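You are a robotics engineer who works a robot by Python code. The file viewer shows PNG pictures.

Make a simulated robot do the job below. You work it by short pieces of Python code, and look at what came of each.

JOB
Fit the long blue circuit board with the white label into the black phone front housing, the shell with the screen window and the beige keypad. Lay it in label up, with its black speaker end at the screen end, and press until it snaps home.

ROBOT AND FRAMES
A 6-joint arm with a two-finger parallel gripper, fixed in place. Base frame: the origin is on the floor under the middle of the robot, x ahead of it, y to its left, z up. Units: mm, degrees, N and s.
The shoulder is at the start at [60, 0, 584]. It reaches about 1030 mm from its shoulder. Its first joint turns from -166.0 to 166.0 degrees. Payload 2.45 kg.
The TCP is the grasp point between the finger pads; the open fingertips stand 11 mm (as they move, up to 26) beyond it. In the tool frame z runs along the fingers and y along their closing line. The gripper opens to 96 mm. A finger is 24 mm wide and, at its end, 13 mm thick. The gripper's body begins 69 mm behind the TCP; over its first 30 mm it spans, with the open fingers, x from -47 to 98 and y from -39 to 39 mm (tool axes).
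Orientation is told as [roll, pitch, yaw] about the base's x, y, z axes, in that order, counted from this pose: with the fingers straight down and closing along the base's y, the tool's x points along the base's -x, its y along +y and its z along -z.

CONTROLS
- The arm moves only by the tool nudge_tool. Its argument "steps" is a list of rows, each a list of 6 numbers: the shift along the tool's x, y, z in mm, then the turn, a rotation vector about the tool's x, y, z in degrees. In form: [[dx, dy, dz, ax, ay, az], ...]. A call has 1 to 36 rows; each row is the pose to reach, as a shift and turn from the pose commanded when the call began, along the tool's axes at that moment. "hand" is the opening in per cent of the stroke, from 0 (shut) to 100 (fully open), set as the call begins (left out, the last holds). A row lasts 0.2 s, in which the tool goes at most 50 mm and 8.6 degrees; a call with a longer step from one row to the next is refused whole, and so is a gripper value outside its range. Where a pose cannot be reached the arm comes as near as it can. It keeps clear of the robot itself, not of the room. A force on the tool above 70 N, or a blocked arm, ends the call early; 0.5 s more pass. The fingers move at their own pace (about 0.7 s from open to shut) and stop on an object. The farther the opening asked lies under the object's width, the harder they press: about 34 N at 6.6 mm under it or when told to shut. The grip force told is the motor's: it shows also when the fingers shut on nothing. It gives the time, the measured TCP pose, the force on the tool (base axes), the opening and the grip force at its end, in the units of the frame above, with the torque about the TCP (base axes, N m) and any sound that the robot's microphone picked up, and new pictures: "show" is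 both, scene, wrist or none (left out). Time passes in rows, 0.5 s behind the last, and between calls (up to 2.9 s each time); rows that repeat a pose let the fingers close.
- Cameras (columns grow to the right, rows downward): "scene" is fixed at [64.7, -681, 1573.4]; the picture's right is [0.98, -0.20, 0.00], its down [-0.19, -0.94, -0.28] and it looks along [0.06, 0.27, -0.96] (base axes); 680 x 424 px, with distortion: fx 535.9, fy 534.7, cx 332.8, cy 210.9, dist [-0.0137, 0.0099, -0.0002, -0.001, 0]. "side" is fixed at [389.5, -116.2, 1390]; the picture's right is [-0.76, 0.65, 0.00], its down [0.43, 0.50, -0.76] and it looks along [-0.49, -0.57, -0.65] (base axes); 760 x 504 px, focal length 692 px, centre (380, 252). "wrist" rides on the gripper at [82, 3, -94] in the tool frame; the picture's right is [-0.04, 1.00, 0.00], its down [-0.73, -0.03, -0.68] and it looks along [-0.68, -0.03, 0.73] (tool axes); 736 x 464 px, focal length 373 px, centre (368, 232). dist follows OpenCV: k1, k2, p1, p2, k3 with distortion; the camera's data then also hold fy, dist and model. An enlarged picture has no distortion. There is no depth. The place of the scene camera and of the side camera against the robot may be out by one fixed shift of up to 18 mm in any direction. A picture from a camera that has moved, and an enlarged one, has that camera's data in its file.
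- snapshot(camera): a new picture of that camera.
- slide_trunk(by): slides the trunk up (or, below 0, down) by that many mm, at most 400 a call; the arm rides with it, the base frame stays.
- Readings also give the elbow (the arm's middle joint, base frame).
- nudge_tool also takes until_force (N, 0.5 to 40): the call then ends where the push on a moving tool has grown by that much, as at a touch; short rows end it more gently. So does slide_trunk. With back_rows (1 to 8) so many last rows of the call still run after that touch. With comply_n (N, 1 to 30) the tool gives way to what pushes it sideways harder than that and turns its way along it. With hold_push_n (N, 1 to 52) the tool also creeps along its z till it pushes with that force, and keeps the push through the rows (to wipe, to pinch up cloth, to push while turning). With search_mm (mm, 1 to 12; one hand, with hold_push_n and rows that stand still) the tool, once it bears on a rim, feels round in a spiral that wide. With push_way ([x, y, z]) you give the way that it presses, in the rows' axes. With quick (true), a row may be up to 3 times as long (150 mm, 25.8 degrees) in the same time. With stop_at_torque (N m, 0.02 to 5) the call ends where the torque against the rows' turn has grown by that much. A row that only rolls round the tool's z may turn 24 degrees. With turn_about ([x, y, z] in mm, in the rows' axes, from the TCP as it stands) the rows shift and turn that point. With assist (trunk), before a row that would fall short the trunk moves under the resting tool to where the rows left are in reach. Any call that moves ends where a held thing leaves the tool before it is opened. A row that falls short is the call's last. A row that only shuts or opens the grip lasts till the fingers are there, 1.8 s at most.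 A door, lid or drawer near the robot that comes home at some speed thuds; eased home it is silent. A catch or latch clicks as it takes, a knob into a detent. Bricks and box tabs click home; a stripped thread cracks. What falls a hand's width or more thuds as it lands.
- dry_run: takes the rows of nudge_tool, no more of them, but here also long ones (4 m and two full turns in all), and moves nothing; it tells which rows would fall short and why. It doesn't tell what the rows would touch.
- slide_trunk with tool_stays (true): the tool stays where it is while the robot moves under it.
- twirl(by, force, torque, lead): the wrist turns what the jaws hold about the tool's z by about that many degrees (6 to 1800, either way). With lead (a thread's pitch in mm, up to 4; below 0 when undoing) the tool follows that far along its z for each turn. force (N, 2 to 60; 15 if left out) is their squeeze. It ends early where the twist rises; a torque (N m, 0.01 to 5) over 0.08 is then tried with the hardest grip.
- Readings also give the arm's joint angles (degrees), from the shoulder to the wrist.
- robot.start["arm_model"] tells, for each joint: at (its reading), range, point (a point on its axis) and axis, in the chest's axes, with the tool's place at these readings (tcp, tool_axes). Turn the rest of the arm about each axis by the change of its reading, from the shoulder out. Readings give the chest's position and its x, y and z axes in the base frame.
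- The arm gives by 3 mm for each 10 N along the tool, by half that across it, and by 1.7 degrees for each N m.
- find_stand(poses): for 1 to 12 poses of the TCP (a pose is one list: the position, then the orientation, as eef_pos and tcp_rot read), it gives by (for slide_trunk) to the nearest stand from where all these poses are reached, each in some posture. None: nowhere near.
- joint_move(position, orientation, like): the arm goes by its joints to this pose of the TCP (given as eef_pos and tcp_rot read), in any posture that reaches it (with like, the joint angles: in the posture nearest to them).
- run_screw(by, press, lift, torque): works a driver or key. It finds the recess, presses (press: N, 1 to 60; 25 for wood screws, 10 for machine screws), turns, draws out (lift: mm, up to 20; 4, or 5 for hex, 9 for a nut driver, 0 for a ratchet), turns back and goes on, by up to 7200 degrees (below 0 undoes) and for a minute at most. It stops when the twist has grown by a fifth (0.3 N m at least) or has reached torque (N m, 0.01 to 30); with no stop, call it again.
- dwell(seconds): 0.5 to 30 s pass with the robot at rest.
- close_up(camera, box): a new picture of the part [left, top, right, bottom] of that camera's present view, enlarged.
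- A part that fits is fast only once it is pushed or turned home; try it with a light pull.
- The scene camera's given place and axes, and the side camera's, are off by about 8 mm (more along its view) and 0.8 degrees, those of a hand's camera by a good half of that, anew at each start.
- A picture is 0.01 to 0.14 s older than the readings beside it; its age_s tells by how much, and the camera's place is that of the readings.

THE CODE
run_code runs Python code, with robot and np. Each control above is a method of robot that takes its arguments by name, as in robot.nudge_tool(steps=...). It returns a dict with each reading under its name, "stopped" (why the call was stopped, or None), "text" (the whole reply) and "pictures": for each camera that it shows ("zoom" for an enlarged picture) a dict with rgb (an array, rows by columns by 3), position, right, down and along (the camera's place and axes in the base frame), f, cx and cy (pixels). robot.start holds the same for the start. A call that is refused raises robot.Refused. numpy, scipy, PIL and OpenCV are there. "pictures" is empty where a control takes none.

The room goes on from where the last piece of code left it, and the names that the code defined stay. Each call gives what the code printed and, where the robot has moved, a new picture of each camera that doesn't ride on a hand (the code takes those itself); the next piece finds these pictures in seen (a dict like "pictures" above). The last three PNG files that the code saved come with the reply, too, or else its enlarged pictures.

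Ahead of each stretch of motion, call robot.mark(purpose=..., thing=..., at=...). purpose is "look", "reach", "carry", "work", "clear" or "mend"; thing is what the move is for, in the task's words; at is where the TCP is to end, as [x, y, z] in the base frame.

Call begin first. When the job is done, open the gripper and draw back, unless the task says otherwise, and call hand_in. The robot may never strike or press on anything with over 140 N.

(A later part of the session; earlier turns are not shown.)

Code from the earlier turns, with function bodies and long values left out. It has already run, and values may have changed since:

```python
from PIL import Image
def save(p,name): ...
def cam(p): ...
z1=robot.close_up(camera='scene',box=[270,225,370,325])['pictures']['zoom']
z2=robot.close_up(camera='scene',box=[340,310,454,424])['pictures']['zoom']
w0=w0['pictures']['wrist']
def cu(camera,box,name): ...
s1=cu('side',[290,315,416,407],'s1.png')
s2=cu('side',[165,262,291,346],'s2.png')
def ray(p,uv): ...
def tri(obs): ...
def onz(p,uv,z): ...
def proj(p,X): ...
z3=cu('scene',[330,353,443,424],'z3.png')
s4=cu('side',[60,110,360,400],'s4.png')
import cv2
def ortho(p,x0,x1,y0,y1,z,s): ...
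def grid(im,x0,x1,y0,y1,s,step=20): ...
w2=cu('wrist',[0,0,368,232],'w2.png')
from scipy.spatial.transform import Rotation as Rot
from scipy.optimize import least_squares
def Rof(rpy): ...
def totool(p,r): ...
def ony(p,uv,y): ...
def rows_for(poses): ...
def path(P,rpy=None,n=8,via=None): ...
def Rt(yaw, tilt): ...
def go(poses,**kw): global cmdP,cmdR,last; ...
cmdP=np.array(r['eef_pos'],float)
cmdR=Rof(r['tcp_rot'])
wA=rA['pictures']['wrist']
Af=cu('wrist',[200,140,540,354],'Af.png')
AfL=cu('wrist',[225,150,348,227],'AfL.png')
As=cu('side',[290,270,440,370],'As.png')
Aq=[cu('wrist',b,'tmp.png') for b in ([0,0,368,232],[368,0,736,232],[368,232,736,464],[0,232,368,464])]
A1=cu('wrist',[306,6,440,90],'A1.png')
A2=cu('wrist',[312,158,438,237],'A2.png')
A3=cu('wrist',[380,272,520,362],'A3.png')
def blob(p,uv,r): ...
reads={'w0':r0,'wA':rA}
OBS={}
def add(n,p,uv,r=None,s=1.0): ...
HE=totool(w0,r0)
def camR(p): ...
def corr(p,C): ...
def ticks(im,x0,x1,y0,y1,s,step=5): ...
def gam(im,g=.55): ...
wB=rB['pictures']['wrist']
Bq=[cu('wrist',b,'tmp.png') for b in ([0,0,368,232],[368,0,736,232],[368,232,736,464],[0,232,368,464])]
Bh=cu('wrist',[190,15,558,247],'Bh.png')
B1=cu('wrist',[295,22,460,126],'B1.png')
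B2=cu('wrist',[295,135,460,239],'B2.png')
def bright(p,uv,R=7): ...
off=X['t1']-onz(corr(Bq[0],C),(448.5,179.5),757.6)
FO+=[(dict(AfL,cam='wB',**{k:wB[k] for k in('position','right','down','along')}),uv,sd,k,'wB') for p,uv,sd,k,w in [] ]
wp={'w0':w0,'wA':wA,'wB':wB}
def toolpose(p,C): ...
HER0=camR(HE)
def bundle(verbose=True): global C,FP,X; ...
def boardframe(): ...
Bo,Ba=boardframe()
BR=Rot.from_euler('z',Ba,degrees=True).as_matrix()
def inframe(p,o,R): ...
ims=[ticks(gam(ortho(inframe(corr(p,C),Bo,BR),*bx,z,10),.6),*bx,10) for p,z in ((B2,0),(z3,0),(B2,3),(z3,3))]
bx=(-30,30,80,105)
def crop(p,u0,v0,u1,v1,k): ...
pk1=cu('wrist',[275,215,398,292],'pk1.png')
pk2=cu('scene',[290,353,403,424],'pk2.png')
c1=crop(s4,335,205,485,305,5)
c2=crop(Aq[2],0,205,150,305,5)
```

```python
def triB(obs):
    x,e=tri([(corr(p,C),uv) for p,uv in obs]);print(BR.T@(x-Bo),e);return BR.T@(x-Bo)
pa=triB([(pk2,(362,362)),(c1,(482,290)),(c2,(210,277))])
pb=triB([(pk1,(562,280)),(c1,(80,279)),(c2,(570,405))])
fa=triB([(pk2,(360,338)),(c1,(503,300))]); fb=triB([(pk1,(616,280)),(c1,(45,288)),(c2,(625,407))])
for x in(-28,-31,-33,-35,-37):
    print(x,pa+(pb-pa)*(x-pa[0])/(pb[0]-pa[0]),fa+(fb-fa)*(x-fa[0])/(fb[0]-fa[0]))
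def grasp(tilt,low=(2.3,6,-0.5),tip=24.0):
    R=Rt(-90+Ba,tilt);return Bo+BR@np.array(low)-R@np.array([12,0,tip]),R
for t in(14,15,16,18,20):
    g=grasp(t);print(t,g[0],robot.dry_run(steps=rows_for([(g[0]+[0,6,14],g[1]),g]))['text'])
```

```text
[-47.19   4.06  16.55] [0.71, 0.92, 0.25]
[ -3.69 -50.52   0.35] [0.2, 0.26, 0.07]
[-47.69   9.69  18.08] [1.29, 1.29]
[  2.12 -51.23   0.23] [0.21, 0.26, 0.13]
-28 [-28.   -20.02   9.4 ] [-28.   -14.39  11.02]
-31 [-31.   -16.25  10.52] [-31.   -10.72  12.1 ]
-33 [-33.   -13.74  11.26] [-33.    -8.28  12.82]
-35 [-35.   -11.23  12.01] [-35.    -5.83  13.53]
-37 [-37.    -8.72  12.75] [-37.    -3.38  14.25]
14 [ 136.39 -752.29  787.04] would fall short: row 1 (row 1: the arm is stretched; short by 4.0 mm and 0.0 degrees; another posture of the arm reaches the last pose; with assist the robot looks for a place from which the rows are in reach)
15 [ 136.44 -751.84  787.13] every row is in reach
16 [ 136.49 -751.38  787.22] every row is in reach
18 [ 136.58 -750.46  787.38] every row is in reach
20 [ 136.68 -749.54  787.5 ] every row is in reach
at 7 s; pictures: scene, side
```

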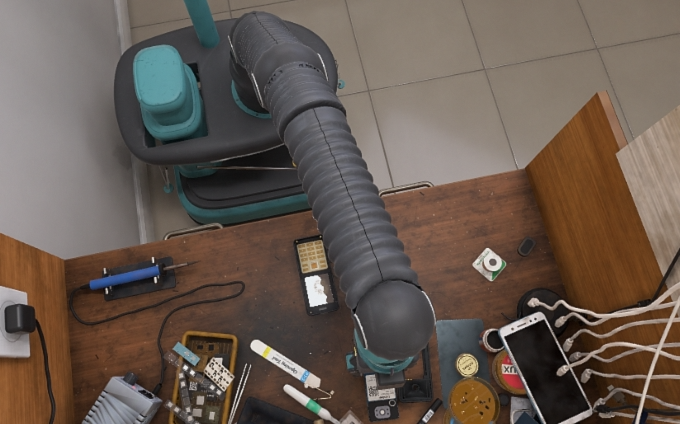

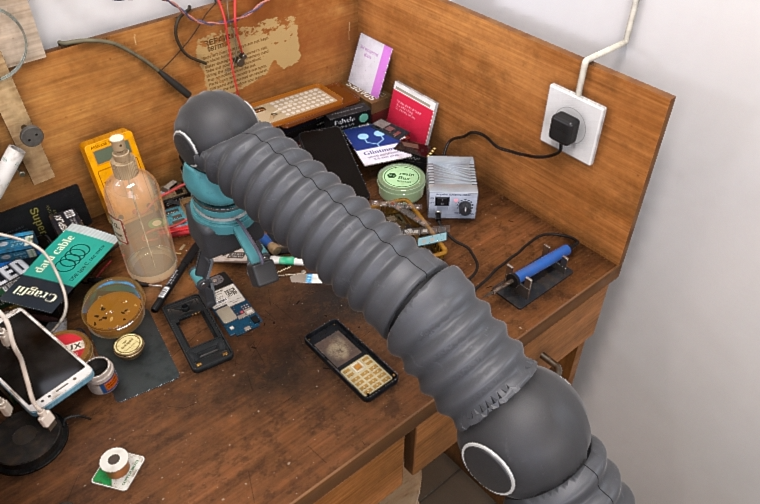

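```python
TILT=16.5
g=grasp(TILT,low=(2.8,12,9))
robot.mark(purpose='reach',thing='blue circuit board',at=list(map(float,grasp(TILT)[0])))
rC=go(path(g[0],g[1],n=8,via=[g[0]+[2,20,18]]),hand=50.5,show='wrist')
wC=rC['pictures']['wrist'];wC['cam']='wC';print(g[0],cam(wC))
def wcu(box,name,k):
    p=cu('wrist',box,name+'.png');p['cam']=k;return p
Cq=[wcu(b,'tmp','wC') for b in ([0,0,368,232],[368,0,736,232])]
save(wC,'wC.png')
C1=wcu([265,90,485,229],'C1','wC')
Cs=cu('side',[150,235,290,330],'Cs.png');Cs['cam']='side'
```

```text
time_s: 9.3
eef_pos: [139.7, -746.8, 797.1]
tcp_rot: [-0.1, -16.4, -95.9]
ft_force: [0.4, 0.2, 0.4]
ft_torque: [-0.01, 0.01, 0.02]
grip_width: 48.4
grasp_force: 0.0
joint angles: [82.9, 46.1, 0.0, 29.0, -3.7, 88.8, 12.5]
elbow: [98.8, -327.5, 870.3]
joints allow a turn about the tool's z of: [160.0, -180.0]
trunk travel left (down, up): [-149.0, 1.0]
chest position: [-1.0, -0.0, 614.1]
chest axes: [[1.0, 0.0, 0.0], [0.0, 1.0, 0.0003], [0.0, -0.0003, 1.0]]
[ 137.62 -745.23  796.77] {'position': array([ 153.5, -641.5,  861.1]), 'right': array([ 0.99, -0.14,  0.01]), 'down': array([-0.08, -0.51,  0.86]), 'along': array([-0.12, -0.85, -0.51]), 'f': 373.2, 'cx': 368.0, 'cy': 232.0, 'age_s': 0.084, 'cam': 'wC'}
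tmp.png (464, 736, 3) 746.4 736.0 464.0
tmp.png (464, 736, 3) 746.4 0.0 464.0
C1.png (464, 736, 3) 1245.8 344.6 474.0
Cs.png (504, 760, 3) 3673.2 1228.8 90.2
at 9 s; pictures: scene, side, wC.png, C1.png, Cs.png
```

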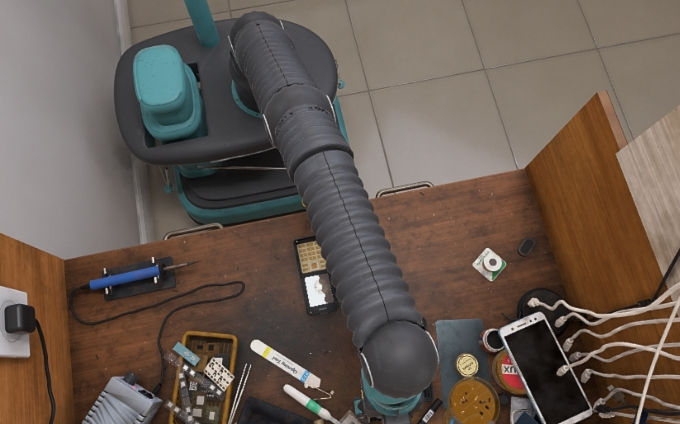

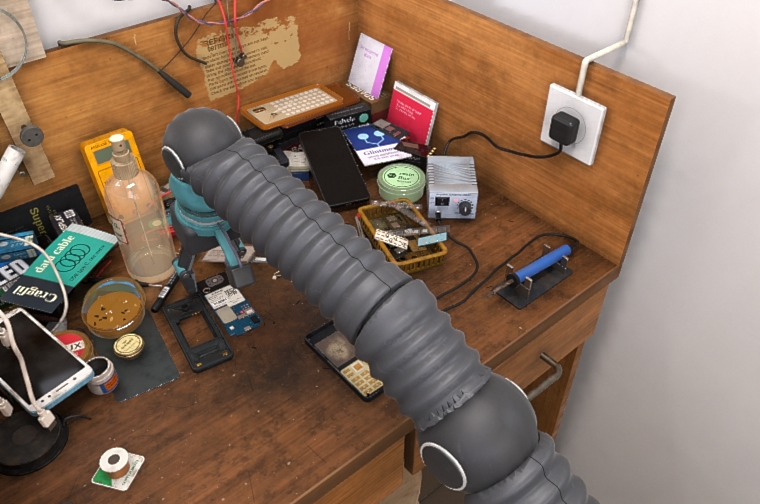

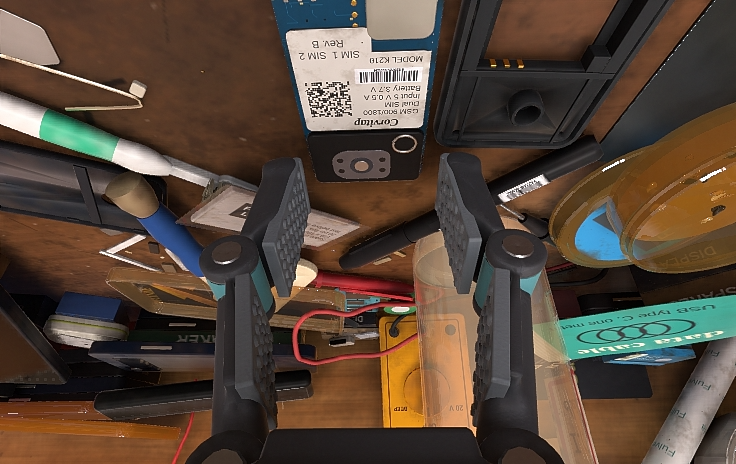

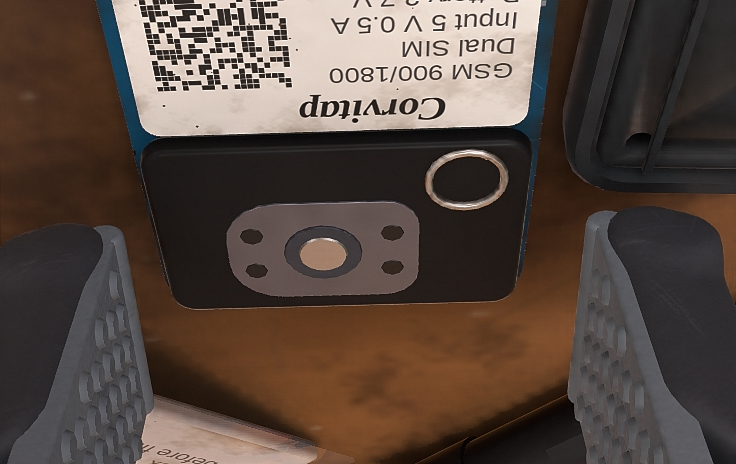

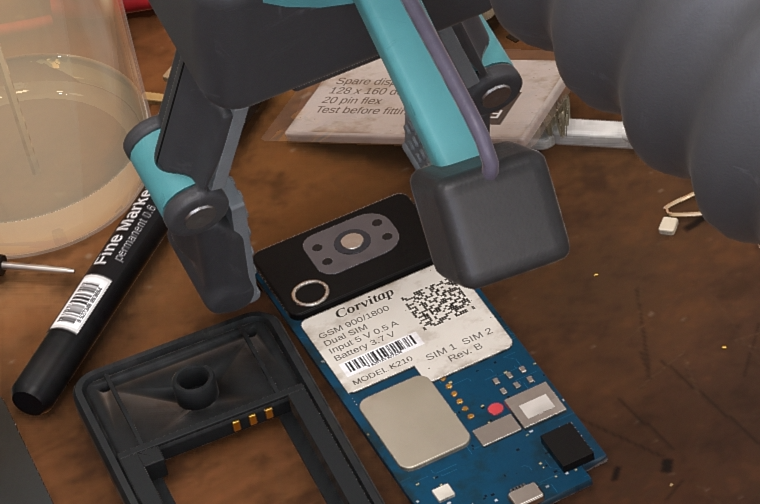

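```python
def match(pref,ptar,P,hw=3.5,sr=4,s=12):
    # both pictures given in the same (plane-aligned) frame; returns pixel in ptar, score
    def g(p,h):
        uv=proj(p,np.array([[P[0]+a*hw,P[1]+b*hw,P[2]] for a in(-1,1) for b in(-1,1)]))
        if uv.min()<0 or uv[:,0].max()>p['rgb'].shape[1] or uv[:,1].max()>p['rgb'].shape[0]: return None
        return cv2.GaussianBlur(cv2.cvtColor(ortho(p,P[0]-h,P[0]+h+1e-6,P[1]-h-1e-6,P[1]+h,P[2],s),cv2.COLOR_RGB2GRAY).astype(np.float32),(0,0),1.5)
    a,b=g(pref,hw),g(ptar,hw+sr)
    if a is None or b is None: return None,0
    m=cv2.matchTemplate(b,a,cv2.TM_CCOEFF_NORMED);j,i=np.unravel_index(m.argmax(),m.shape)
    if not(0<i<m.shape[1]-1 and 0<j<m.shape[0]-1): return None,0
    di=(m[j,i-1]-m[j,i+1])/(2*(m[j,i-1]-2*m[j,i]+m[j,i+1]));dj=(m[j-1,i]-m[j+1,i])/(2*(m[j-1,i]-2*m[j,i]+m[j+1,i]))
    return proj(ptar,np.array(P)+[(i+di)/s-sr,-((j+dj)/s-sr),0]),float(m.max())
reads['wC']=rC;wp['wC']=wC
for i,uv in enumerate([(251,236.5),(257,271),(392.5,232.5),(393,267.5)]): add(f'h{i}',C1,uv,10)
add('spk',C1,(323,254.5));add('ring',C1,(467,179))
add('t2',Cq[0],bright(Cq[0],(203,141)),3)
LP=[(-12,33),(-5,33),(-12,26),(-5,26),(3,20),(10,20),(15,27),(5,29),(15,42),(-12,45),(-3,45),(-7,48)]
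for i,(a,b) in enumerate(LP):
    P=Bo+BR@np.array([a,b,0.6]);add(f'L{i}',B2,proj(corr(B2,C),P));sc=[]
    for p in (A3,s2,z3,Cq[0],Cq[1]):
        uv,m=match(corr(B2,C),corr(p,C),P);sc.append(round(m,2))
        if m>.8: add(f'L{i}',p,uv)
    print(i,sc)
for a,b,k in [((122,234),(586,220),'tn'),((153,405),(568,394),'tf')]:
    FO+= [(C1,a,-1,k,'wC'),(C1,b,1,k,'wC')]
FO+=[(Cs,(259,298),1,'tn','wC')]
bundle()
Bo,Ba=boardframe();BR=Rot.from_euler('z',Ba,degrees=True).as_matrix();print(Bo,Ba)
tp,tR=toolpose(wC,C)
for sd in(-1,1):
    for hx in(12,-12): print(BR.T@(tp+tR@[hx,sd*24.2,FP['wC']]-Bo))
```

```text
Traceback (most recent call last):
  File "code21", line 17, in <module>
    add('t2',Cq[0],bright(Cq[0],(203,141)),3)
    ~~~^^^^^^^^^^^^^^^^^^^^^^^^^^^^^^^^^^^^^^
  File "code11", line 18, in add
    def add(n,p,uv,r=None,s=1.0): OBS.setdefault(n,[]).append((p,blob(p,np.array(uv,float),r) if r else np.array(uv,float),s))
                                                                 ~~~~^^^^^^^^^^^^^^^^^^^^^^^^
  File "code11", line 4, in blob
    im=p['rgb'].astype(float);u,v=int(uv[0]),int(uv[1]);Rr=int(r*1.7+2)
                                      ~~^^^
IndexError: too many indices for array: array is 0-dimensional, but 1 were indexed
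at 9 s; pictures: none, as the robot has not moved
```

```python
b=bright(Cq[0],(406,142),10);print(b)
if b is not None: add('t2',Cq[0],b,3)
LP=[(-12,33),(-5,33),(-12,26),(-5,26),(3,20),(10,20),(15,27),(5,29),(15,42),(-12,45),(-3,45),(-7,48)]
for i,(a,b) in enumerate(LP):
    P=Bo+BR@np.array([a,b,0.6]);add(f'L{i}',B2,proj(corr(B2,C),P));sc=[]
    for p in (A3,s2,z3,Cq[0],Cq[1]):
        uv,m=match(corr(B2,C),corr(p,C),P);sc.append(round(m,2))
        if m>.8: add(f'L{i}',p,uv)
    print(i,sc)
    if len(OBS[f'L{i}'])<3: del OBS[f'L{i}']
for a,b,k in [((122,234),(586,220),'tn'),((153,405),(568,394),'tf')]:
    FO+= [(C1,a,-1,k,'wC'),(C1,b,1,k,'wC')]
FO+=[(Cs,(259,298),1,'tn','wC')]
bundle()
Bo,Ba=boardframe();BR=Rot.from_euler('z',Ba,degrees=True).as_matrix();print(Bo,Ba)
tp,tR=toolpose(wC,C)
for sd in(-1,1):
    for hx in(12,-12): print(BR.T@(tp+tR@[hx,sd*24.2,FP['wC']]-Bo))
```

```text
[405.5 143.5]
0 [0.97, 0.94, 0.97, 0.96, 0]
1 [0.97, 0.95, 0.97, 0.96, 0]
2 [0.96, 0.94, 0.95, 0.94, 0]
3 [0.95, 0.93, 0.95, 0.92, 0]
4 [0.97, 0.96, 0.97, 0, 0]
5 [0.96, 0.95, 0.97, 0, 0.97]
6 [0.93, 0.93, 0.92, 0, 0.95]
7 [0.93, 0.93, 0.94, 0, 0]
8 [0.86, 0.89, 0.78, 0, 0.88]
9 [0.97, 0.94, 0.97, 0.98, 0]
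10 [0.97, 0.95, 0.96, 0.98, 0]
11 [0.97, 0.93, 0.96, 0.98, 0]
P0 [  61.44 -479.38  770.77] [0.1, 0.1, 0.1, 0.1]
P1 [  99.46 -479.39  770.79] [0.3, 0.1, 0.1, 0.1]
P2 [  61.38 -591.08  761.83] [0.0, 0.2, 0.3, 0.2]
P3 [  99.37 -591.11  761.84] [0.1, 0.2, 0.2, 0.1]
K0 [  67.26 -486.1   762.11] [0.0, 0.1, 0.1, 0.1]
K1 [  80.46 -486.1   762.2 ] [0.1, 0.3, 0.2, 0.2]
K2 [  93.64 -500.89  762.2 ] [0.2, 0.2, 0.1, 0.2]
red [ 136.73 -683.57  761.11] [0.3, 0.2, 0.3, 0.6, 0.3]
spk [ 134.61 -752.72  764.45] [0.4, 0.7, 0.8, 0.2, 0.4]
ring [ 151.77 -743.33  764.04] [0.2, 1.2, 0.8, 0.7, 0.2]
t1 [  82.6  -667.42  759.29] [0.3, 0.0, 0.2, 0.2]
t2 [  92.54 -708.73  759.25] [0.1, 0.3, 0.1, 0.1]
t3 [  25.79 -496.93  759.  ] [0.1, 0.1, 0.2]
t4 [  38.82 -570.21  759.  ] [0.1, 0.2, 0.1]
h0 [ 127.02 -748.86  764.22] [0.1, 0.2, 0.1, 0.0, 0.1]
h1 [ 126.4  -754.87  764.19] [0.1, 0.1, 0.1, 0.1, 0.1]
h2 [ 142.94 -750.51  764.22] [0.1, 0.1, 0.2, 0.0, 0.1]
h3 [ 142.33 -756.48  764.22] [0.1, 0.2, 0.1, 0.0, 0.0]
g0 [ 142.6  -685.09  761.45] [0.2, 0.2, 0.3, 0.1]
sq [ 160.46 -667.8   761.89] [0.2, 0.8, 0.4, 0.1]
u0 [  77.69 -653.66  759.22] [0.1, 0.1, 0.1, 0.3, 0.1]
u1 [  48.92 -649.83  759.23] [0.2, 0.1, 0.4, 0.4, 0.2]
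u2 [  50.2  -635.54  759.25] [0.3, 0.1, 0.3, 0.4, 0.2]
u3 [  27.92 -639.55  759.14] [0.1, 0.1, 0.4]
L0 [ 126.21 -717.87  762.43] [0.0, 0.0, 0.1, 0.0, 0.1]
L1 [ 133.15 -718.58  762.43] [0.1, 0.0, 0.1, 0.0, 0.0]
L2 [ 125.5  -724.81  762.44] [0.0, 0.1, 0.1, 0.0, 0.0]
L3 [ 132.44 -725.51  762.43] [0.0, 0.0, 0.1, 0.0, 0.0]
L4 [ 139.76 -732.26  762.44] [0.1, 0.0, 0.1, 0.0]
L5 [ 146.69 -732.97  762.43] [0.1, 0.0, 0.2, 0.0, 0.1]
L6 [ 152.36 -726.54  762.43] [0.1, 0.0, 0.2, 0.1, 0.1]
L7 [ 142.65 -723.56  762.42] [0.1, 0.1, 0.2, 0.0]
L8 [ 153.88 -711.71  762.39] [0.1, 0.3, 0.3, 0.2]
L9 [ 127.42 -705.99  762.42] [0.0, 0.1, 0.1, 0.1, 0.1]
L10 [ 136.34 -706.91  762.42] [0.0, 0.1, 0.1, 0.0, 0.1]
L11 [ 132.68 -703.51  762.43] [0.1, 0.0, 0.1, 0.0, 0.1]
w0 tool [  82.43 -358.9   979.75] -read [ 0.73 -0.7   0.35] [-0.08  0.    0.1 ]
wA tool [  78.88 -515.75  850.99] -read [-0.62 -0.15 -0.01] [ 0.06  0.07 -0.1 ]
wB tool [ 141.86 -683.37  825.82] -read [ 1.56  0.03 -0.18] [-0.03 -0.06  0.01]
wC tool [ 139.21 -746.07  796.8 ] -read [-0.49  0.73 -0.3 ] [-0.07 -0.    0.04]
{'wrist': array([-1.38, -1.32,  2.32, -0.27,  0.03, -0.34]), 'scene': array([  5.24,  -7.95, -14.34,   0.32,   0.53,   0.25]), 'side': array([-4.41,  5.38, -9.53, -0.23,  0.09, -0.36]), 'T': array([-0.13, -1.04,  3.51, -0.12,  0.28,  0.14]), 'w0': array([-0.19,  0.15, -0.47,  0.03, -0.03, -0.02]), 'wA': array([-0.24,  0.84,  0.13,  0.  , -0.  ,  0.08]), 'wB': array([-0.01, -0.5 , -0.2 ,  0.03,  0.  , -0.06]), 'wC': array([-0.06, -0.33,  0.64, -0.02,  0.05,  0.01])} {'hw': np.float64(12.002453290466791), 'dy': np.float64(0.3512490887012447), 'w0': np.float64(10.090600166468144), 'wA': np.float64(23.05346641369214), 'wC': np.float64(23.708948552877246)} 26.41484770057761
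[ 134.67 -752.68  761.11] -5.827072685740077
[-20.39  11.85   9.58]
[-20.41 -11.16  16.38]
[28.01 11.8   9.51]
[ 27.99 -11.21  16.31]
at 9 s; pictures: none, as the robot has not moved
```

```python
tgt=cmdP+BR@np.array([-1.0,-5.3,-9.8])
robot.mark(purpose='reach',thing='blue circuit board',at=list(map(float,tgt)))
rD=go(path(tgt,None,n=5,via=[cmdP+BR@np.array([0,-4.3,-5])]),until_force=5,show='wrist')
wD=rD['pictures']['wrist'];wD['cam']='wD';print(tgt,cam(wD))
D0=wcu([184,0,552,232],'D0','wD')
save(wD,'wD.png')
D1=wcu([265,120,485,259],'D1','wD')
Ds=cu('side',[150,235,290,330],'Ds.png');Ds['cam']='side'
# board model
BM={n:BR.T@(X[n]-Bo) for n in X if n[0] in 'Lh' or n in('red','g0','sq','spk','ring')}
B2b=inframe(corr(B2,C),Bo,BR);B1b=inframe(corr(B1,C),Bo,BR)
def boardpose(pics,o,R,sr=4,show=True):
    for it in range(3):
        ob=[]
        for p in pics:
            pc=corr(p,C);pb=inframe(pc,o,R)
            for n,P in BM.items():
                uv,m=match(B1b if P[1]>60 else B2b,pb,P,hw=2.5 if n[0]!='L' else 3.5,sr=sr if it==0 else 1)
                if m>.8 and n!='ring': ob.append((pc,P,uv))
        def res(x):
            Rn=Rot.from_rotvec(x[3:],degrees=True).as_matrix()@R
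            return np.concatenate([proj(pc,o+x[:3]+Rn@P)-uv for pc,P,uv in ob])
        s=least_squares(res,np.zeros(6),loss='soft_l1',f_scale=.3)
        o=o+s.x[:3];R=Rot.from_rotvec(s.x[3:],degrees=True).as_matrix()@R
    if show: print('board',o,Rot.from_matrix(R).as_euler('xyz',degrees=True),len(ob),'rms',np.sqrt(np.mean(s.fun**2)).round(2))
    return o,R
o,R=boardpose([D0],Bo,BR)
tp,tR=toolpose(wD,C)
for sd in(-1,1):
    for hx in(12,-12): print(R.T@(tp+tR@[hx,sd*24.2,FP['wC']]-o))
```

```text
time_s: 10.6
eef_pos: [138.1, -751.9, 788.1]
tcp_rot: [-0.1, -16.5, -95.9]
ft_force: [-0.2, 0.3, -0.6]
ft_torque: [-0.03, 0.01, 0.01]
grip_width: 48.4
grasp_force: 0.0
joint angles: [83.0, 47.1, 0.0, 28.7, -3.7, 88.2, 12.4]
elbow: [99.8, -328.9, 868.5]
joints allow a turn about the tool's z of: [160.0, -180.0]
trunk travel left (down, up): [-149.0, 1.0]
chest position: [-1.0, -0.0, 614.1]
chest axes: [[1.0, 0.0, 0.0], [0.0, 1.0, 0.0003], [0.0, -0.0003, 1.0]]
[ 136.09 -750.41  786.97] {'position': array([ 151.9, -647. ,  853.2]), 'right': array([ 0.99, -0.14,  0.01]), 'down': array([-0.08, -0.5 ,  0.86]), 'along': array([-0.12, -0.85, -0.51]), 'f': 373.2, 'cx': 368.0, 'cy': 232.0, 'age_s': 0.068, 'cam': 'wD'}
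D0.png (464, 736, 3) 746.4 368.0 464.0
D1.png (464, 736, 3) 1245.8 344.6 373.9
Ds.png (504, 760, 3) 3673.2 1228.8 90.2
board [ 134.11 -752.2   761.57] [-0.07 -0.   -5.85] 17 rms 0.06
[-20.76   6.06   0.65]
[-20.77 -16.96   7.44]
[27.64  6.02  0.6 ]
[ 27.63 -16.99   7.39]
at 11 s; pictures: scene, side, wD.png, D1.png, Ds.png
```

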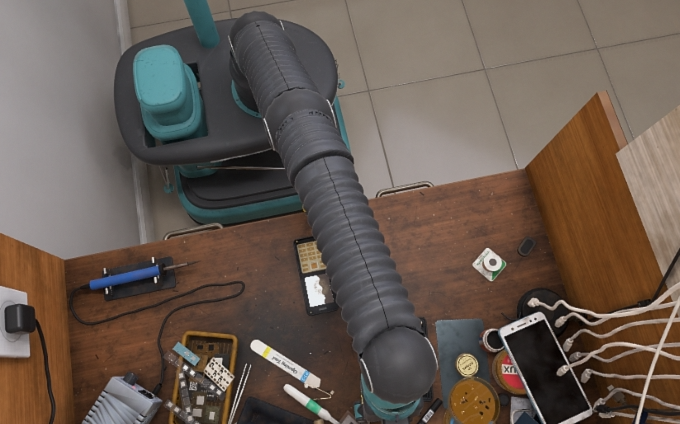

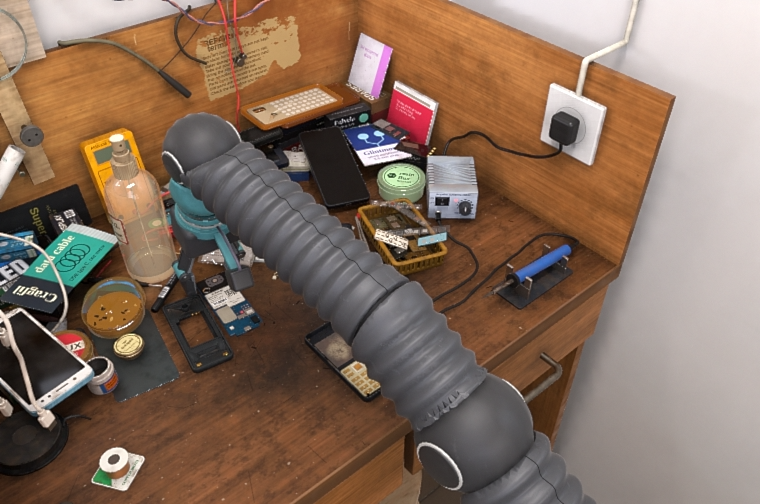

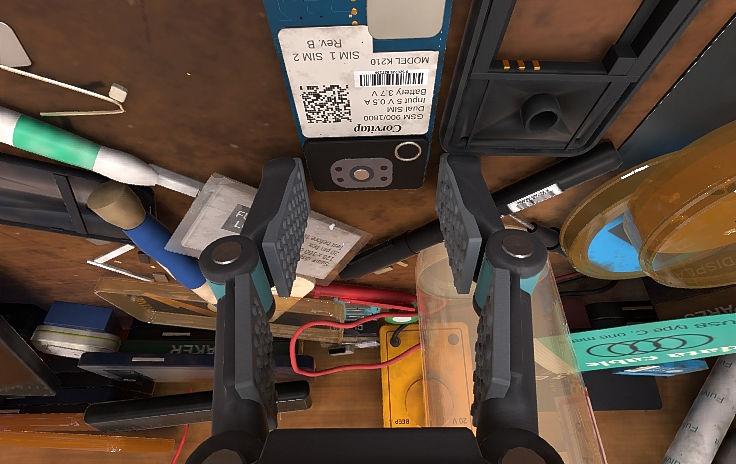

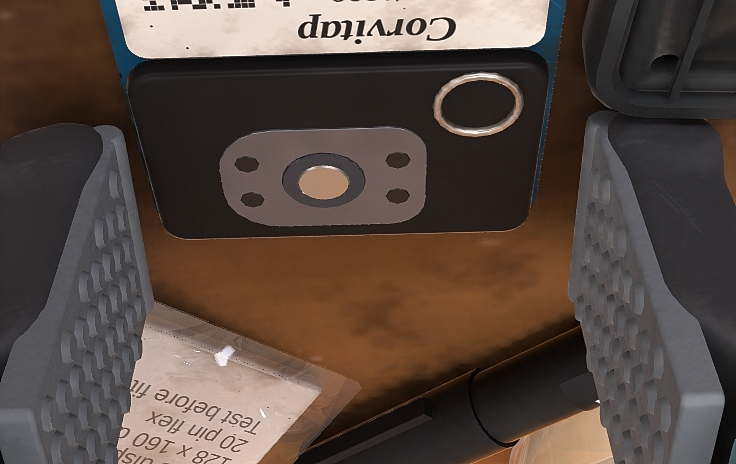

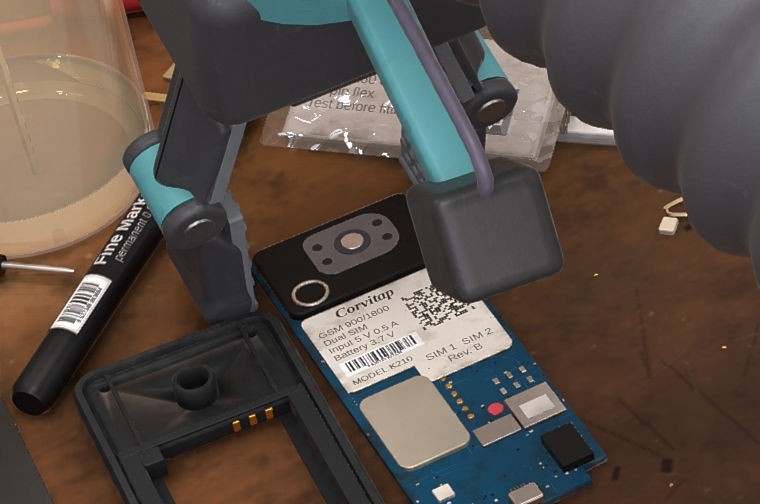

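```python
tgt=cmdP+BR@np.array([-0.5,0.3,-0.9])
robot.mark(purpose='reach',thing='blue circuit board',at=list(map(float,tgt)))
r=go([(tgt,cmdR)])
rE=go([(tgt,cmdR)]*2,hand=34,show='wrist')
wE=rE['pictures']['wrist'];wE['cam']='wE'
E0=wcu([184,0,552,232],'E0','wE')
save(wE,'wE.png')
E1=wcu([265,120,485,259],'E1','wE')
Es=cu('side',[150,235,290,340],'Es.png');Es['cam']='side'
o,R=boardpose([E0],Bo,BR)
tp,tR=toolpose(wE,C)
for sd in(-1,1):
    for hx in(12,-12): print(R.T@(tp+tR@[hx,sd*rE['grip_width']/2,24.4]-o))
```

```text
time_s: 11.0
eef_pos: [137.3, -752.1, 787.3]
tcp_rot: [0.0, -16.5, -95.9]
ft_force: [0.4, 0.4, 1.0]
ft_torque: [0.0, -0.03, 0.0]
grip_width: 48.4
grasp_force: 0.0
joint angles: [83.1, 46.8, 0.0, 29.3, -3.6, 87.8, 12.3]
elbow: [99.0, -328.2, 869.8]
joints allow a turn about the tool's z of: [160.0, -180.0]
trunk travel left (down, up): [-149.0, 1.0]
chest position: [-1.0, -0.0, 614.1]
chest axes: [[1.0, 0.0, 0.0], [0.0, 1.0, 0.0002], [0.0, -0.0002, 1.0]]
time_s: 12.1
eef_pos: [136.7, -750.2, 788.0]
tcp_rot: [0.0, -16.4, -95.8]
ft_force: [0.5, 0.2, 1.9]
mean force: [0.09, 0.11, 1.77]
ft_torque: [0.0, -0.03, 0.0]
grip_width: 43.7
grasp_force: 34.4
joint angles: [83.1, 46.5, 0.0, 29.8, -3.5, 87.6, 12.4]
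elbow: [98.6, -326.4, 869.2]
joints allow a turn about the tool's z of: [160.0, -180.0]
trunk travel left (down, up): [-149.0, 1.0]
chest position: [-1.0, 0.1, 614.1]
chest axes: [[1.0, 0.0001, 0.0], [-0.0001, 1.0, 0.0001], [0.0, -0.0001, 1.0]]
E0.png (464, 736, 3) 746.4 368.0 464.0
E1.png (464, 736, 3) 1245.8 344.6 373.9
Es.png (504, 760, 3) 3323.3 1148.0 81.6
board [ 135.79 -752.02  762.54] [-0.05  0.12 -5.45] 17 rms 0.07
[-19.85   6.85  -0.55]
[-19.98 -16.16   6.25]
[23.85  6.63 -0.45]
[ 23.72 -16.39   6.36]
at 12 s; pictures: scene, side, wE.png, E1.png, Es.png
```

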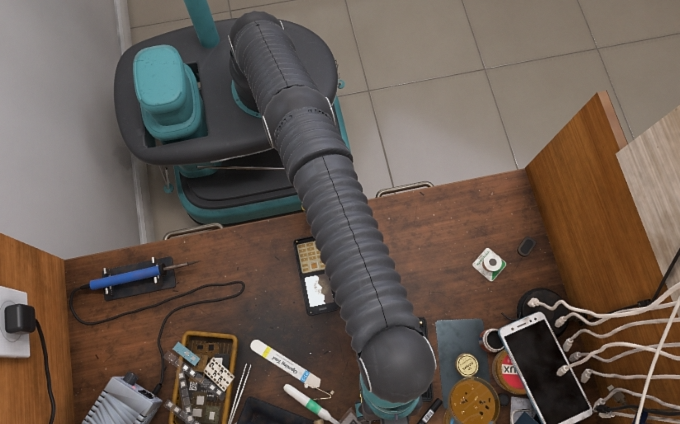

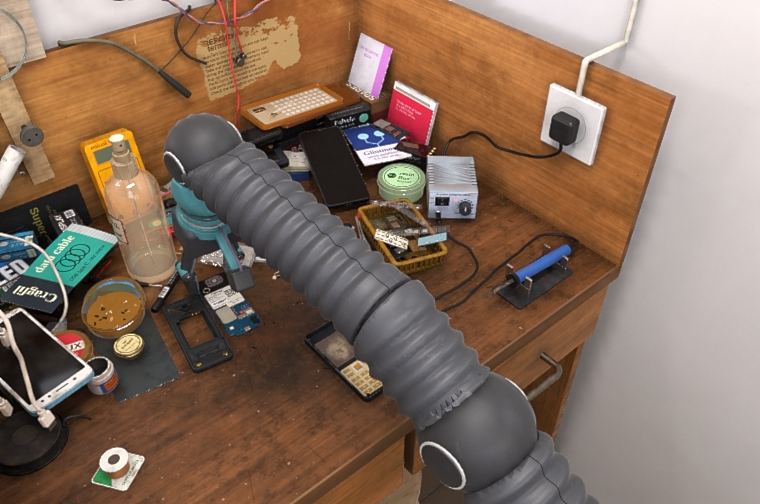

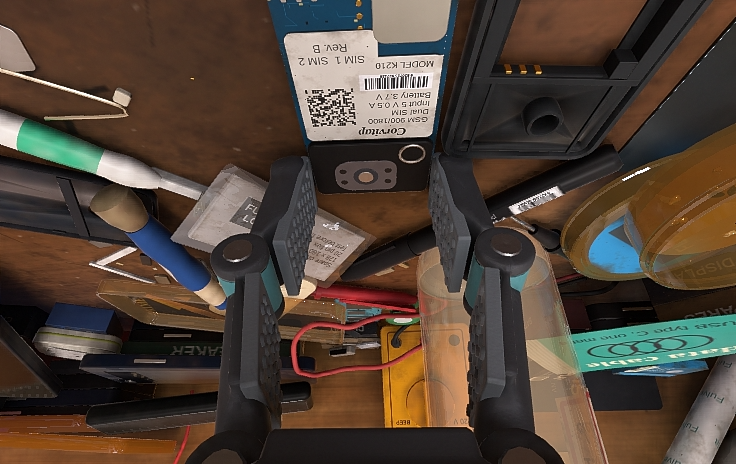

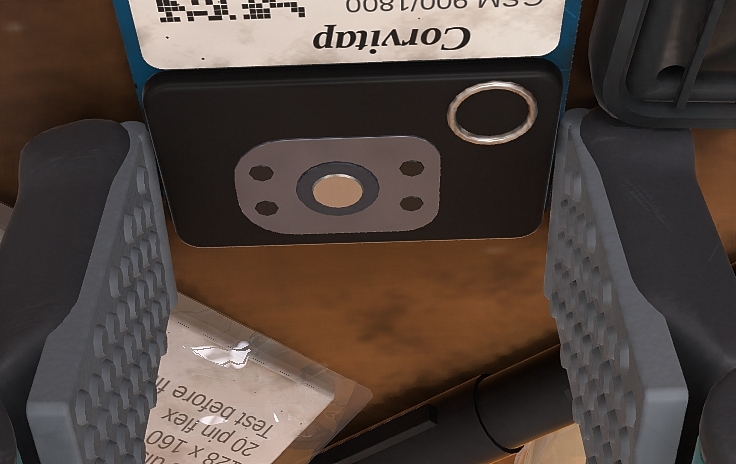

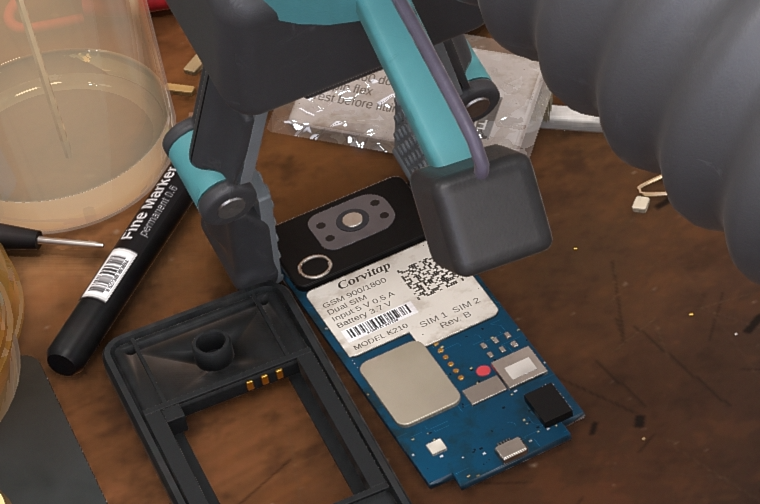

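```python
inhand=(tR.T@(o-tp),tR.T@R)
tgt=cmdP+np.array([0,4,22])
robot.mark(purpose='carry',thing='blue circuit board',at=list(map(float,tgt)))
rF=go(path(tgt,None,n=7,via=[cmdP+[0,0,12]]),show='wrist')
wF=rF['pictures']['wrist'];wF['cam']='wF'
F0=wcu([184,0,552,232],'F0','wF')
save(wF,'wF.png')
Fs=cu('side',[150,225,290,330],'Fs.png');Fs['cam']='side'
tp,tR=toolpose(wF,C)
o,R=boardpose([F0],tp+tR@inhand[0],tR@inhand[1])
for sd in(-1,1):
    for hx in(12,-12): print(R.T@(tp+tR@[hx,sd*rF['grip_width']/2,24.4]-o))
```

```text
time_s: 13.9
eef_pos: [137.5, -746.1, 808.9]
tcp_rot: [-0.1, -16.5, -95.8]
ft_force: [-0.5, -0.5, 0.0]
ft_torque: [-0.01, -0.02, 0.0]
grip_width: 43.7
grasp_force: 33.6
joint angles: [83.0, 49.2, 0.0, 21.3, -3.6, 93.5, 12.0]
elbow: [100.9, -339.6, 855.8]
joints allow a turn about the tool's z of: [160.0, -180.0]
trunk travel left (down, up): [-149.0, 1.0]
chest position: [-1.0, -0.0, 614.1]
chest axes: [[1.0, 0.0, 0.0], [0.0, 1.0, 0.0003], [0.0, -0.0003, 1.0]]
F0.png (464, 736, 3) 746.4 368.0 464.0
Fs.png (504, 760, 3) 3323.3 1148.0 129.6
board [ 135.13 -748.54  782.66] [ 0.09  0.18 -5.54] 17 rms 0.07
[-19.85   6.85  -0.55]
[-19.98 -16.16   6.25]
[23.85  6.63 -0.45]
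[ 23.72 -16.39   6.35]
at 14 s; pictures: scene, side, F0.png, wF.png, Fs.png
```

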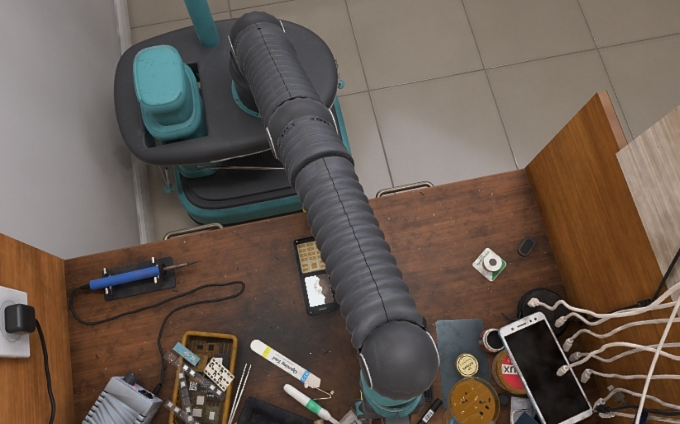

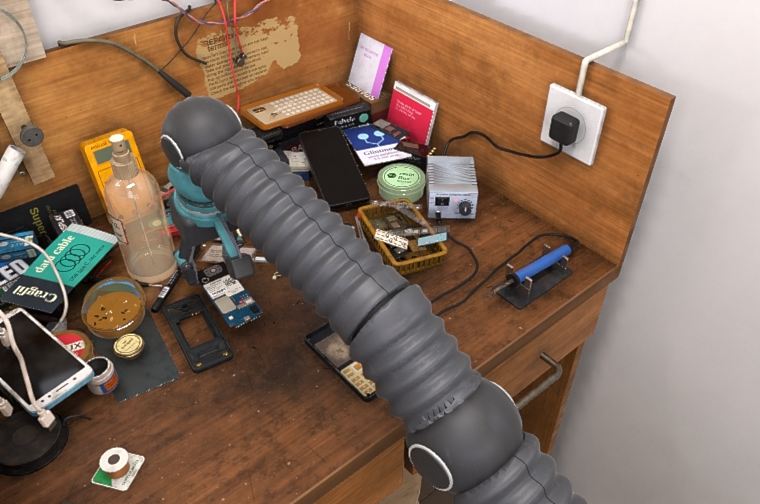

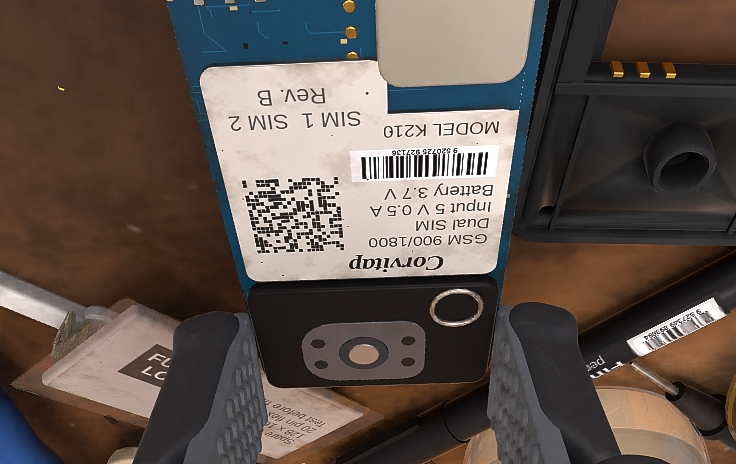

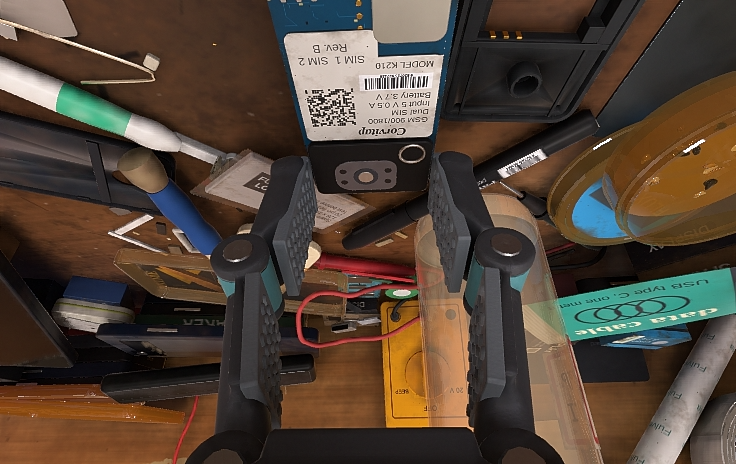

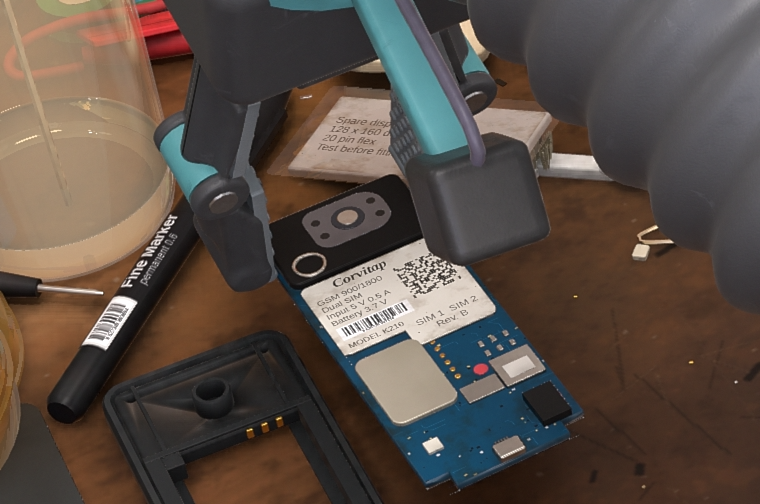

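```python
inhand=(tR.T@(o-tp),tR.T@R)
Ho=(X['P0']+X['P1']+X['P2']+X['P3'])/4;Ho[2]=759.0
d=X['P0']+X['P1']-X['P2']-X['P3'];Ha=np.degrees(np.arctan2(-d[0],d[1]));HR=Rot.from_euler('z',Ha,degrees=True).as_matrix();print(Ho,Ha)
def hv(p,bx,z,s,g=.5): return ticks(gam(ortho(inframe(corr(p,C),Ho,HR),*bx,z,s),g),*bx,s)
rows=[]
for bx,ps in (((-28,28,45,65),(A1,s1,z1)),((-28,28,-65,-45),(A2,s1,z1))):
    rows.append(np.vstack([hv(p,bx,9.2,13) for p in ps]))
Image.fromarray(np.hstack(rows)).save('o1.png')
```

```text
[  80.41 -535.24  759.  ] -0.03874899824518869
at 14 s; pictures: o1.png
```

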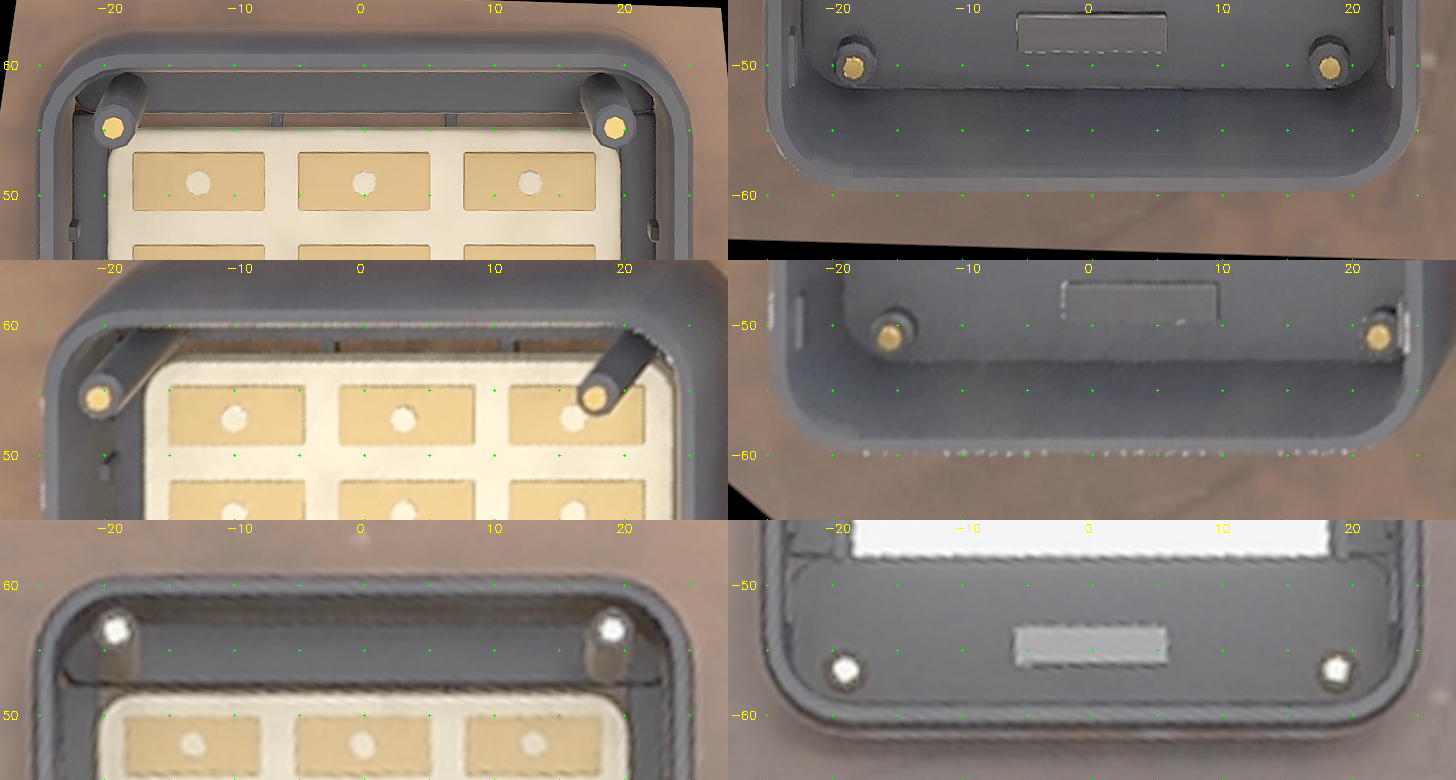

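```python
def boardtarget(dz,pitch=-1.8):
    Rb=HR@Rot.from_euler('x',pitch,degrees=True).as_matrix()
    ob=Ho+HR@np.array([0,-45+6.7,9.3+dz])-Rb@np.array([2.0,6.7,0])
    Rt_=Rb@inhand[1].T
    return ob-Rt_@inhand[0],Rt_
P,Rg=boardtarget(9);P=P-np.array([1,-.7,.8]);print(P)
ps=path(P,Rg,n=14,via=[cmdP+[-8,50,12],P+[3,-25,22]])
print(robot.dry_run(steps=rows_for(ps))['text'])
robot.mark(purpose='carry',thing='blue circuit board',at=list(map(float,boardtarget(0)[0])))
rG=go(ps,show='wrist')
wG=rG['pictures']['wrist'];wG['cam']='wG'
save(wG,'wG.png')
G0=wcu([184,0,552,232],'G0','wG')
Gs=cu('side',[280,295,430,410],'Gs.png');Gs['cam']='side'
Gc=cu('scene',[260,225,380,325],'Gc.png');Gc['cam']='scene'
tp,tR=toolpose(wG,C)
o,R=boardpose([G0],tp+tR@inhand[0],tR@inhand[1])
CORN=np.array([[-19.8,-11.7,0],[23.8,-11.7,0],[23.8,96.8,0],[-19.8,96.8,0]])
print((o+CORN@R.T-Ho)@HR)
```

```text
[  79.3  -576.57  802.93]
every row is in reach
time_s: 17.1
eef_pos: [80.9, -575.5, 803.7]
tcp_rot: [0.0, -18.1, -90.5]
ft_force: [-0.6, -0.7, 0.1]
ft_torque: [0.0, 0.06, 0.01]
grip_width: 43.7
grasp_force: 34.0
joint angles: [87.6, 11.5, 0.0, 84.2, -0.9, 66.2, 3.2]
elbow: [61.8, -121.6, 1011.4]
joints allow a turn about the tool's z of: [170.0, -170.0]
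trunk travel left (down, up): [-149.0, 1.0]
chest position: [-1.0, 0.1, 614.1]
chest axes: [[1.0, 0.0, 0.0], [0.0, 1.0, 0.0002], [0.0, -0.0002, 1.0]]
G0.png (464, 736, 3) 746.4 368.0 464.0
Gs.png (504, 760, 3) 3034.4 489.6 -188.5
Gc.png (423, 680, 3) 2262.4 393.9 -59.8
board [  78.48 -578.83  777.03] [-1.57  0.04 -0.24] 17 rms 0.09
[[-21.74 -55.22  18.37]
 [ 21.86 -55.37  18.33]
 [ 22.23  53.09  15.35]
 [-21.37  53.24  15.39]]
at 17 s; pictures: scene, side, G0.png, Gs.png, Gc.png
```

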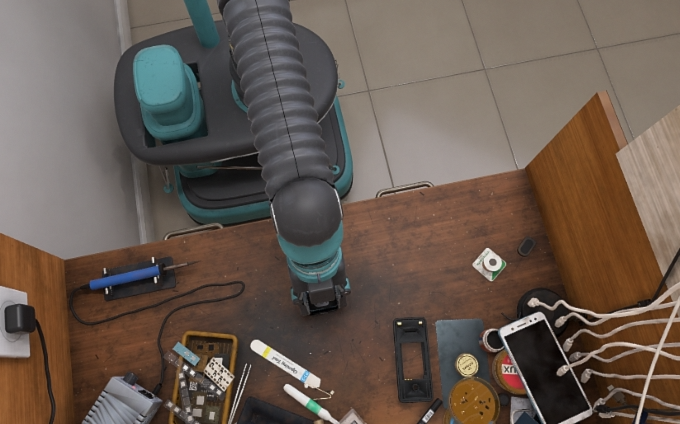

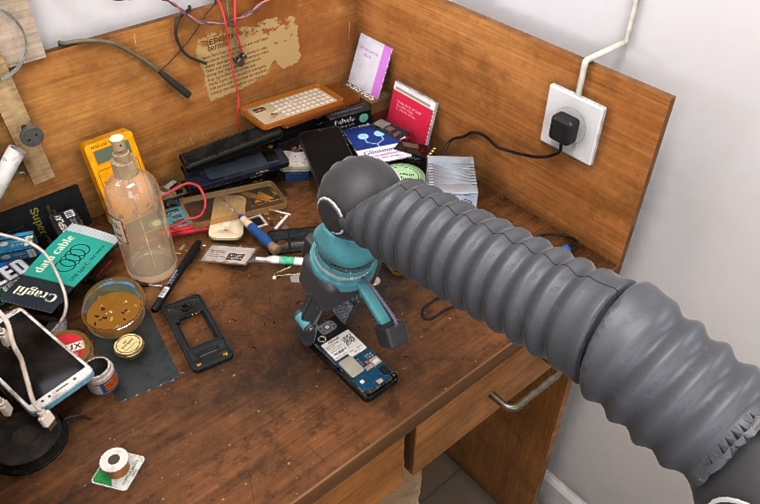

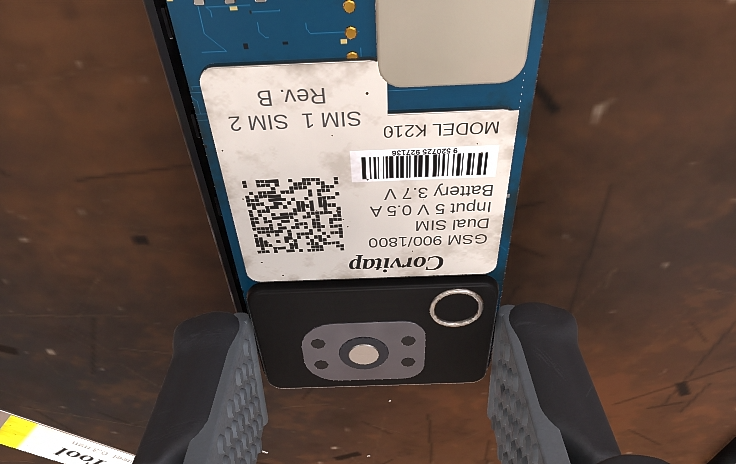

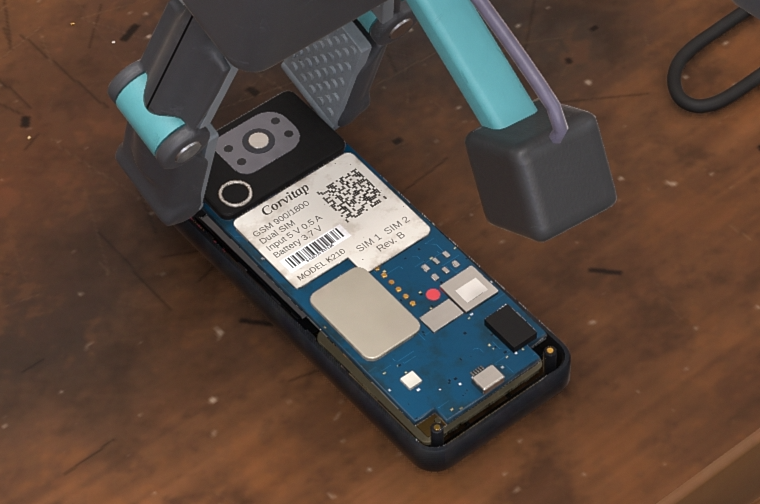

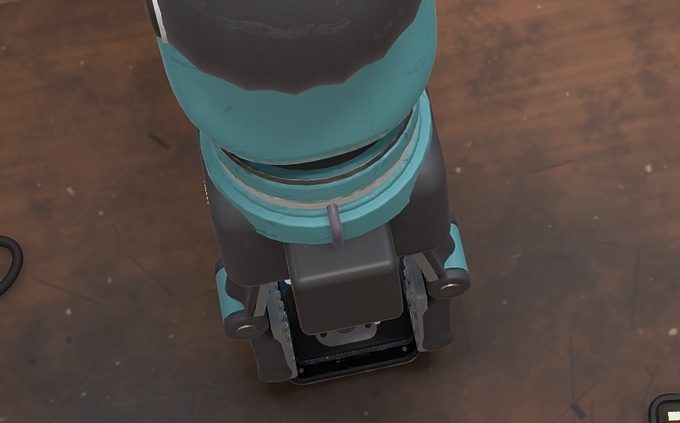

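```python
def joint(wpic,fixed,o,R,specks=('u0','u1','u2')):
    # rigid correction of (wrist camera + board) from fixed cameras and table specks
    wc=corr(wpic,C);ob=[];sp=[]
    for p in fixed:
        pc=corr(p,C);pb=inframe(pc,o,R)
        for n,P in BM.items():
            if n=='ring' or (p['cam']=='scene' and n not in('h1','h3')): continue
            uv,m=match(B1b if P[1]>60 else B2b,pb,P,hw=(1.8 if p['cam']=='scene' else 2.5) if n[0]!='L' else 3.5,sr=2.5)
            if m>.85: ob.append((pc,P,uv,p['cam']+n))
    for n in specks:
        b=bright(wpic,proj(wc,X[n]),9)
        if b is not None: sp.append((X[n],blob(wpic,b,2.5),n))
    def res(x):
        dR=Rot.from_rotvec(x[3:],degrees=True).as_matrix()
        e=[(proj(pc,o+x[:3]+dR@R@P)-uv)/.4 for pc,P,uv,n in ob]
        e+=[(proj(wc,o+dR.T@(Xw-o-x[:3]))-uv)/.8 for Xw,uv,n in sp]
        return np.concatenate(e+[x[:3]/1.,x[3:]/.2])
    s=least_squares(res,np.zeros(6),loss='soft_l1')
    print([a[3] for a in ob],[a[2] for a in sp],'corr',s.x,'max res',np.abs(s.fun).max().round(1))
    o=o+s.x[:3];R=Rot.from_rotvec(s.x[3:],degrees=True).as_matrix()@R
    print((o+CORN@R.T-Ho)@HR,Rot.from_matrix(HR.T@R).as_euler('xyz',degrees=True));return o,R
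oG,RG=joint(G0,[Gs,Gc],o,R)
```

```text
['sidered', 'sideh0', 'sideh1', 'sideh2', 'sideh3', 'sideg0', 'sidesq', 'sideL0', 'sideL1', 'sideL2', 'sideL3', 'sideL4', 'sideL5', 'sideL6', 'sideL7', 'sideL9', 'sideL10', 'sideL11'] ['u1', 'u2'] corr [ 1.38 -0.46  0.04 -0.02  0.1   0.01] max res 5.0
[[-20.36 -55.67  18.44]
 [ 23.24 -55.82  18.33]
 [ 23.59  52.64  15.32]
 [-20.01  52.78  15.43]] [-1.59  0.14 -0.19]
at 17 s; pictures: none, as the robot has not moved
```

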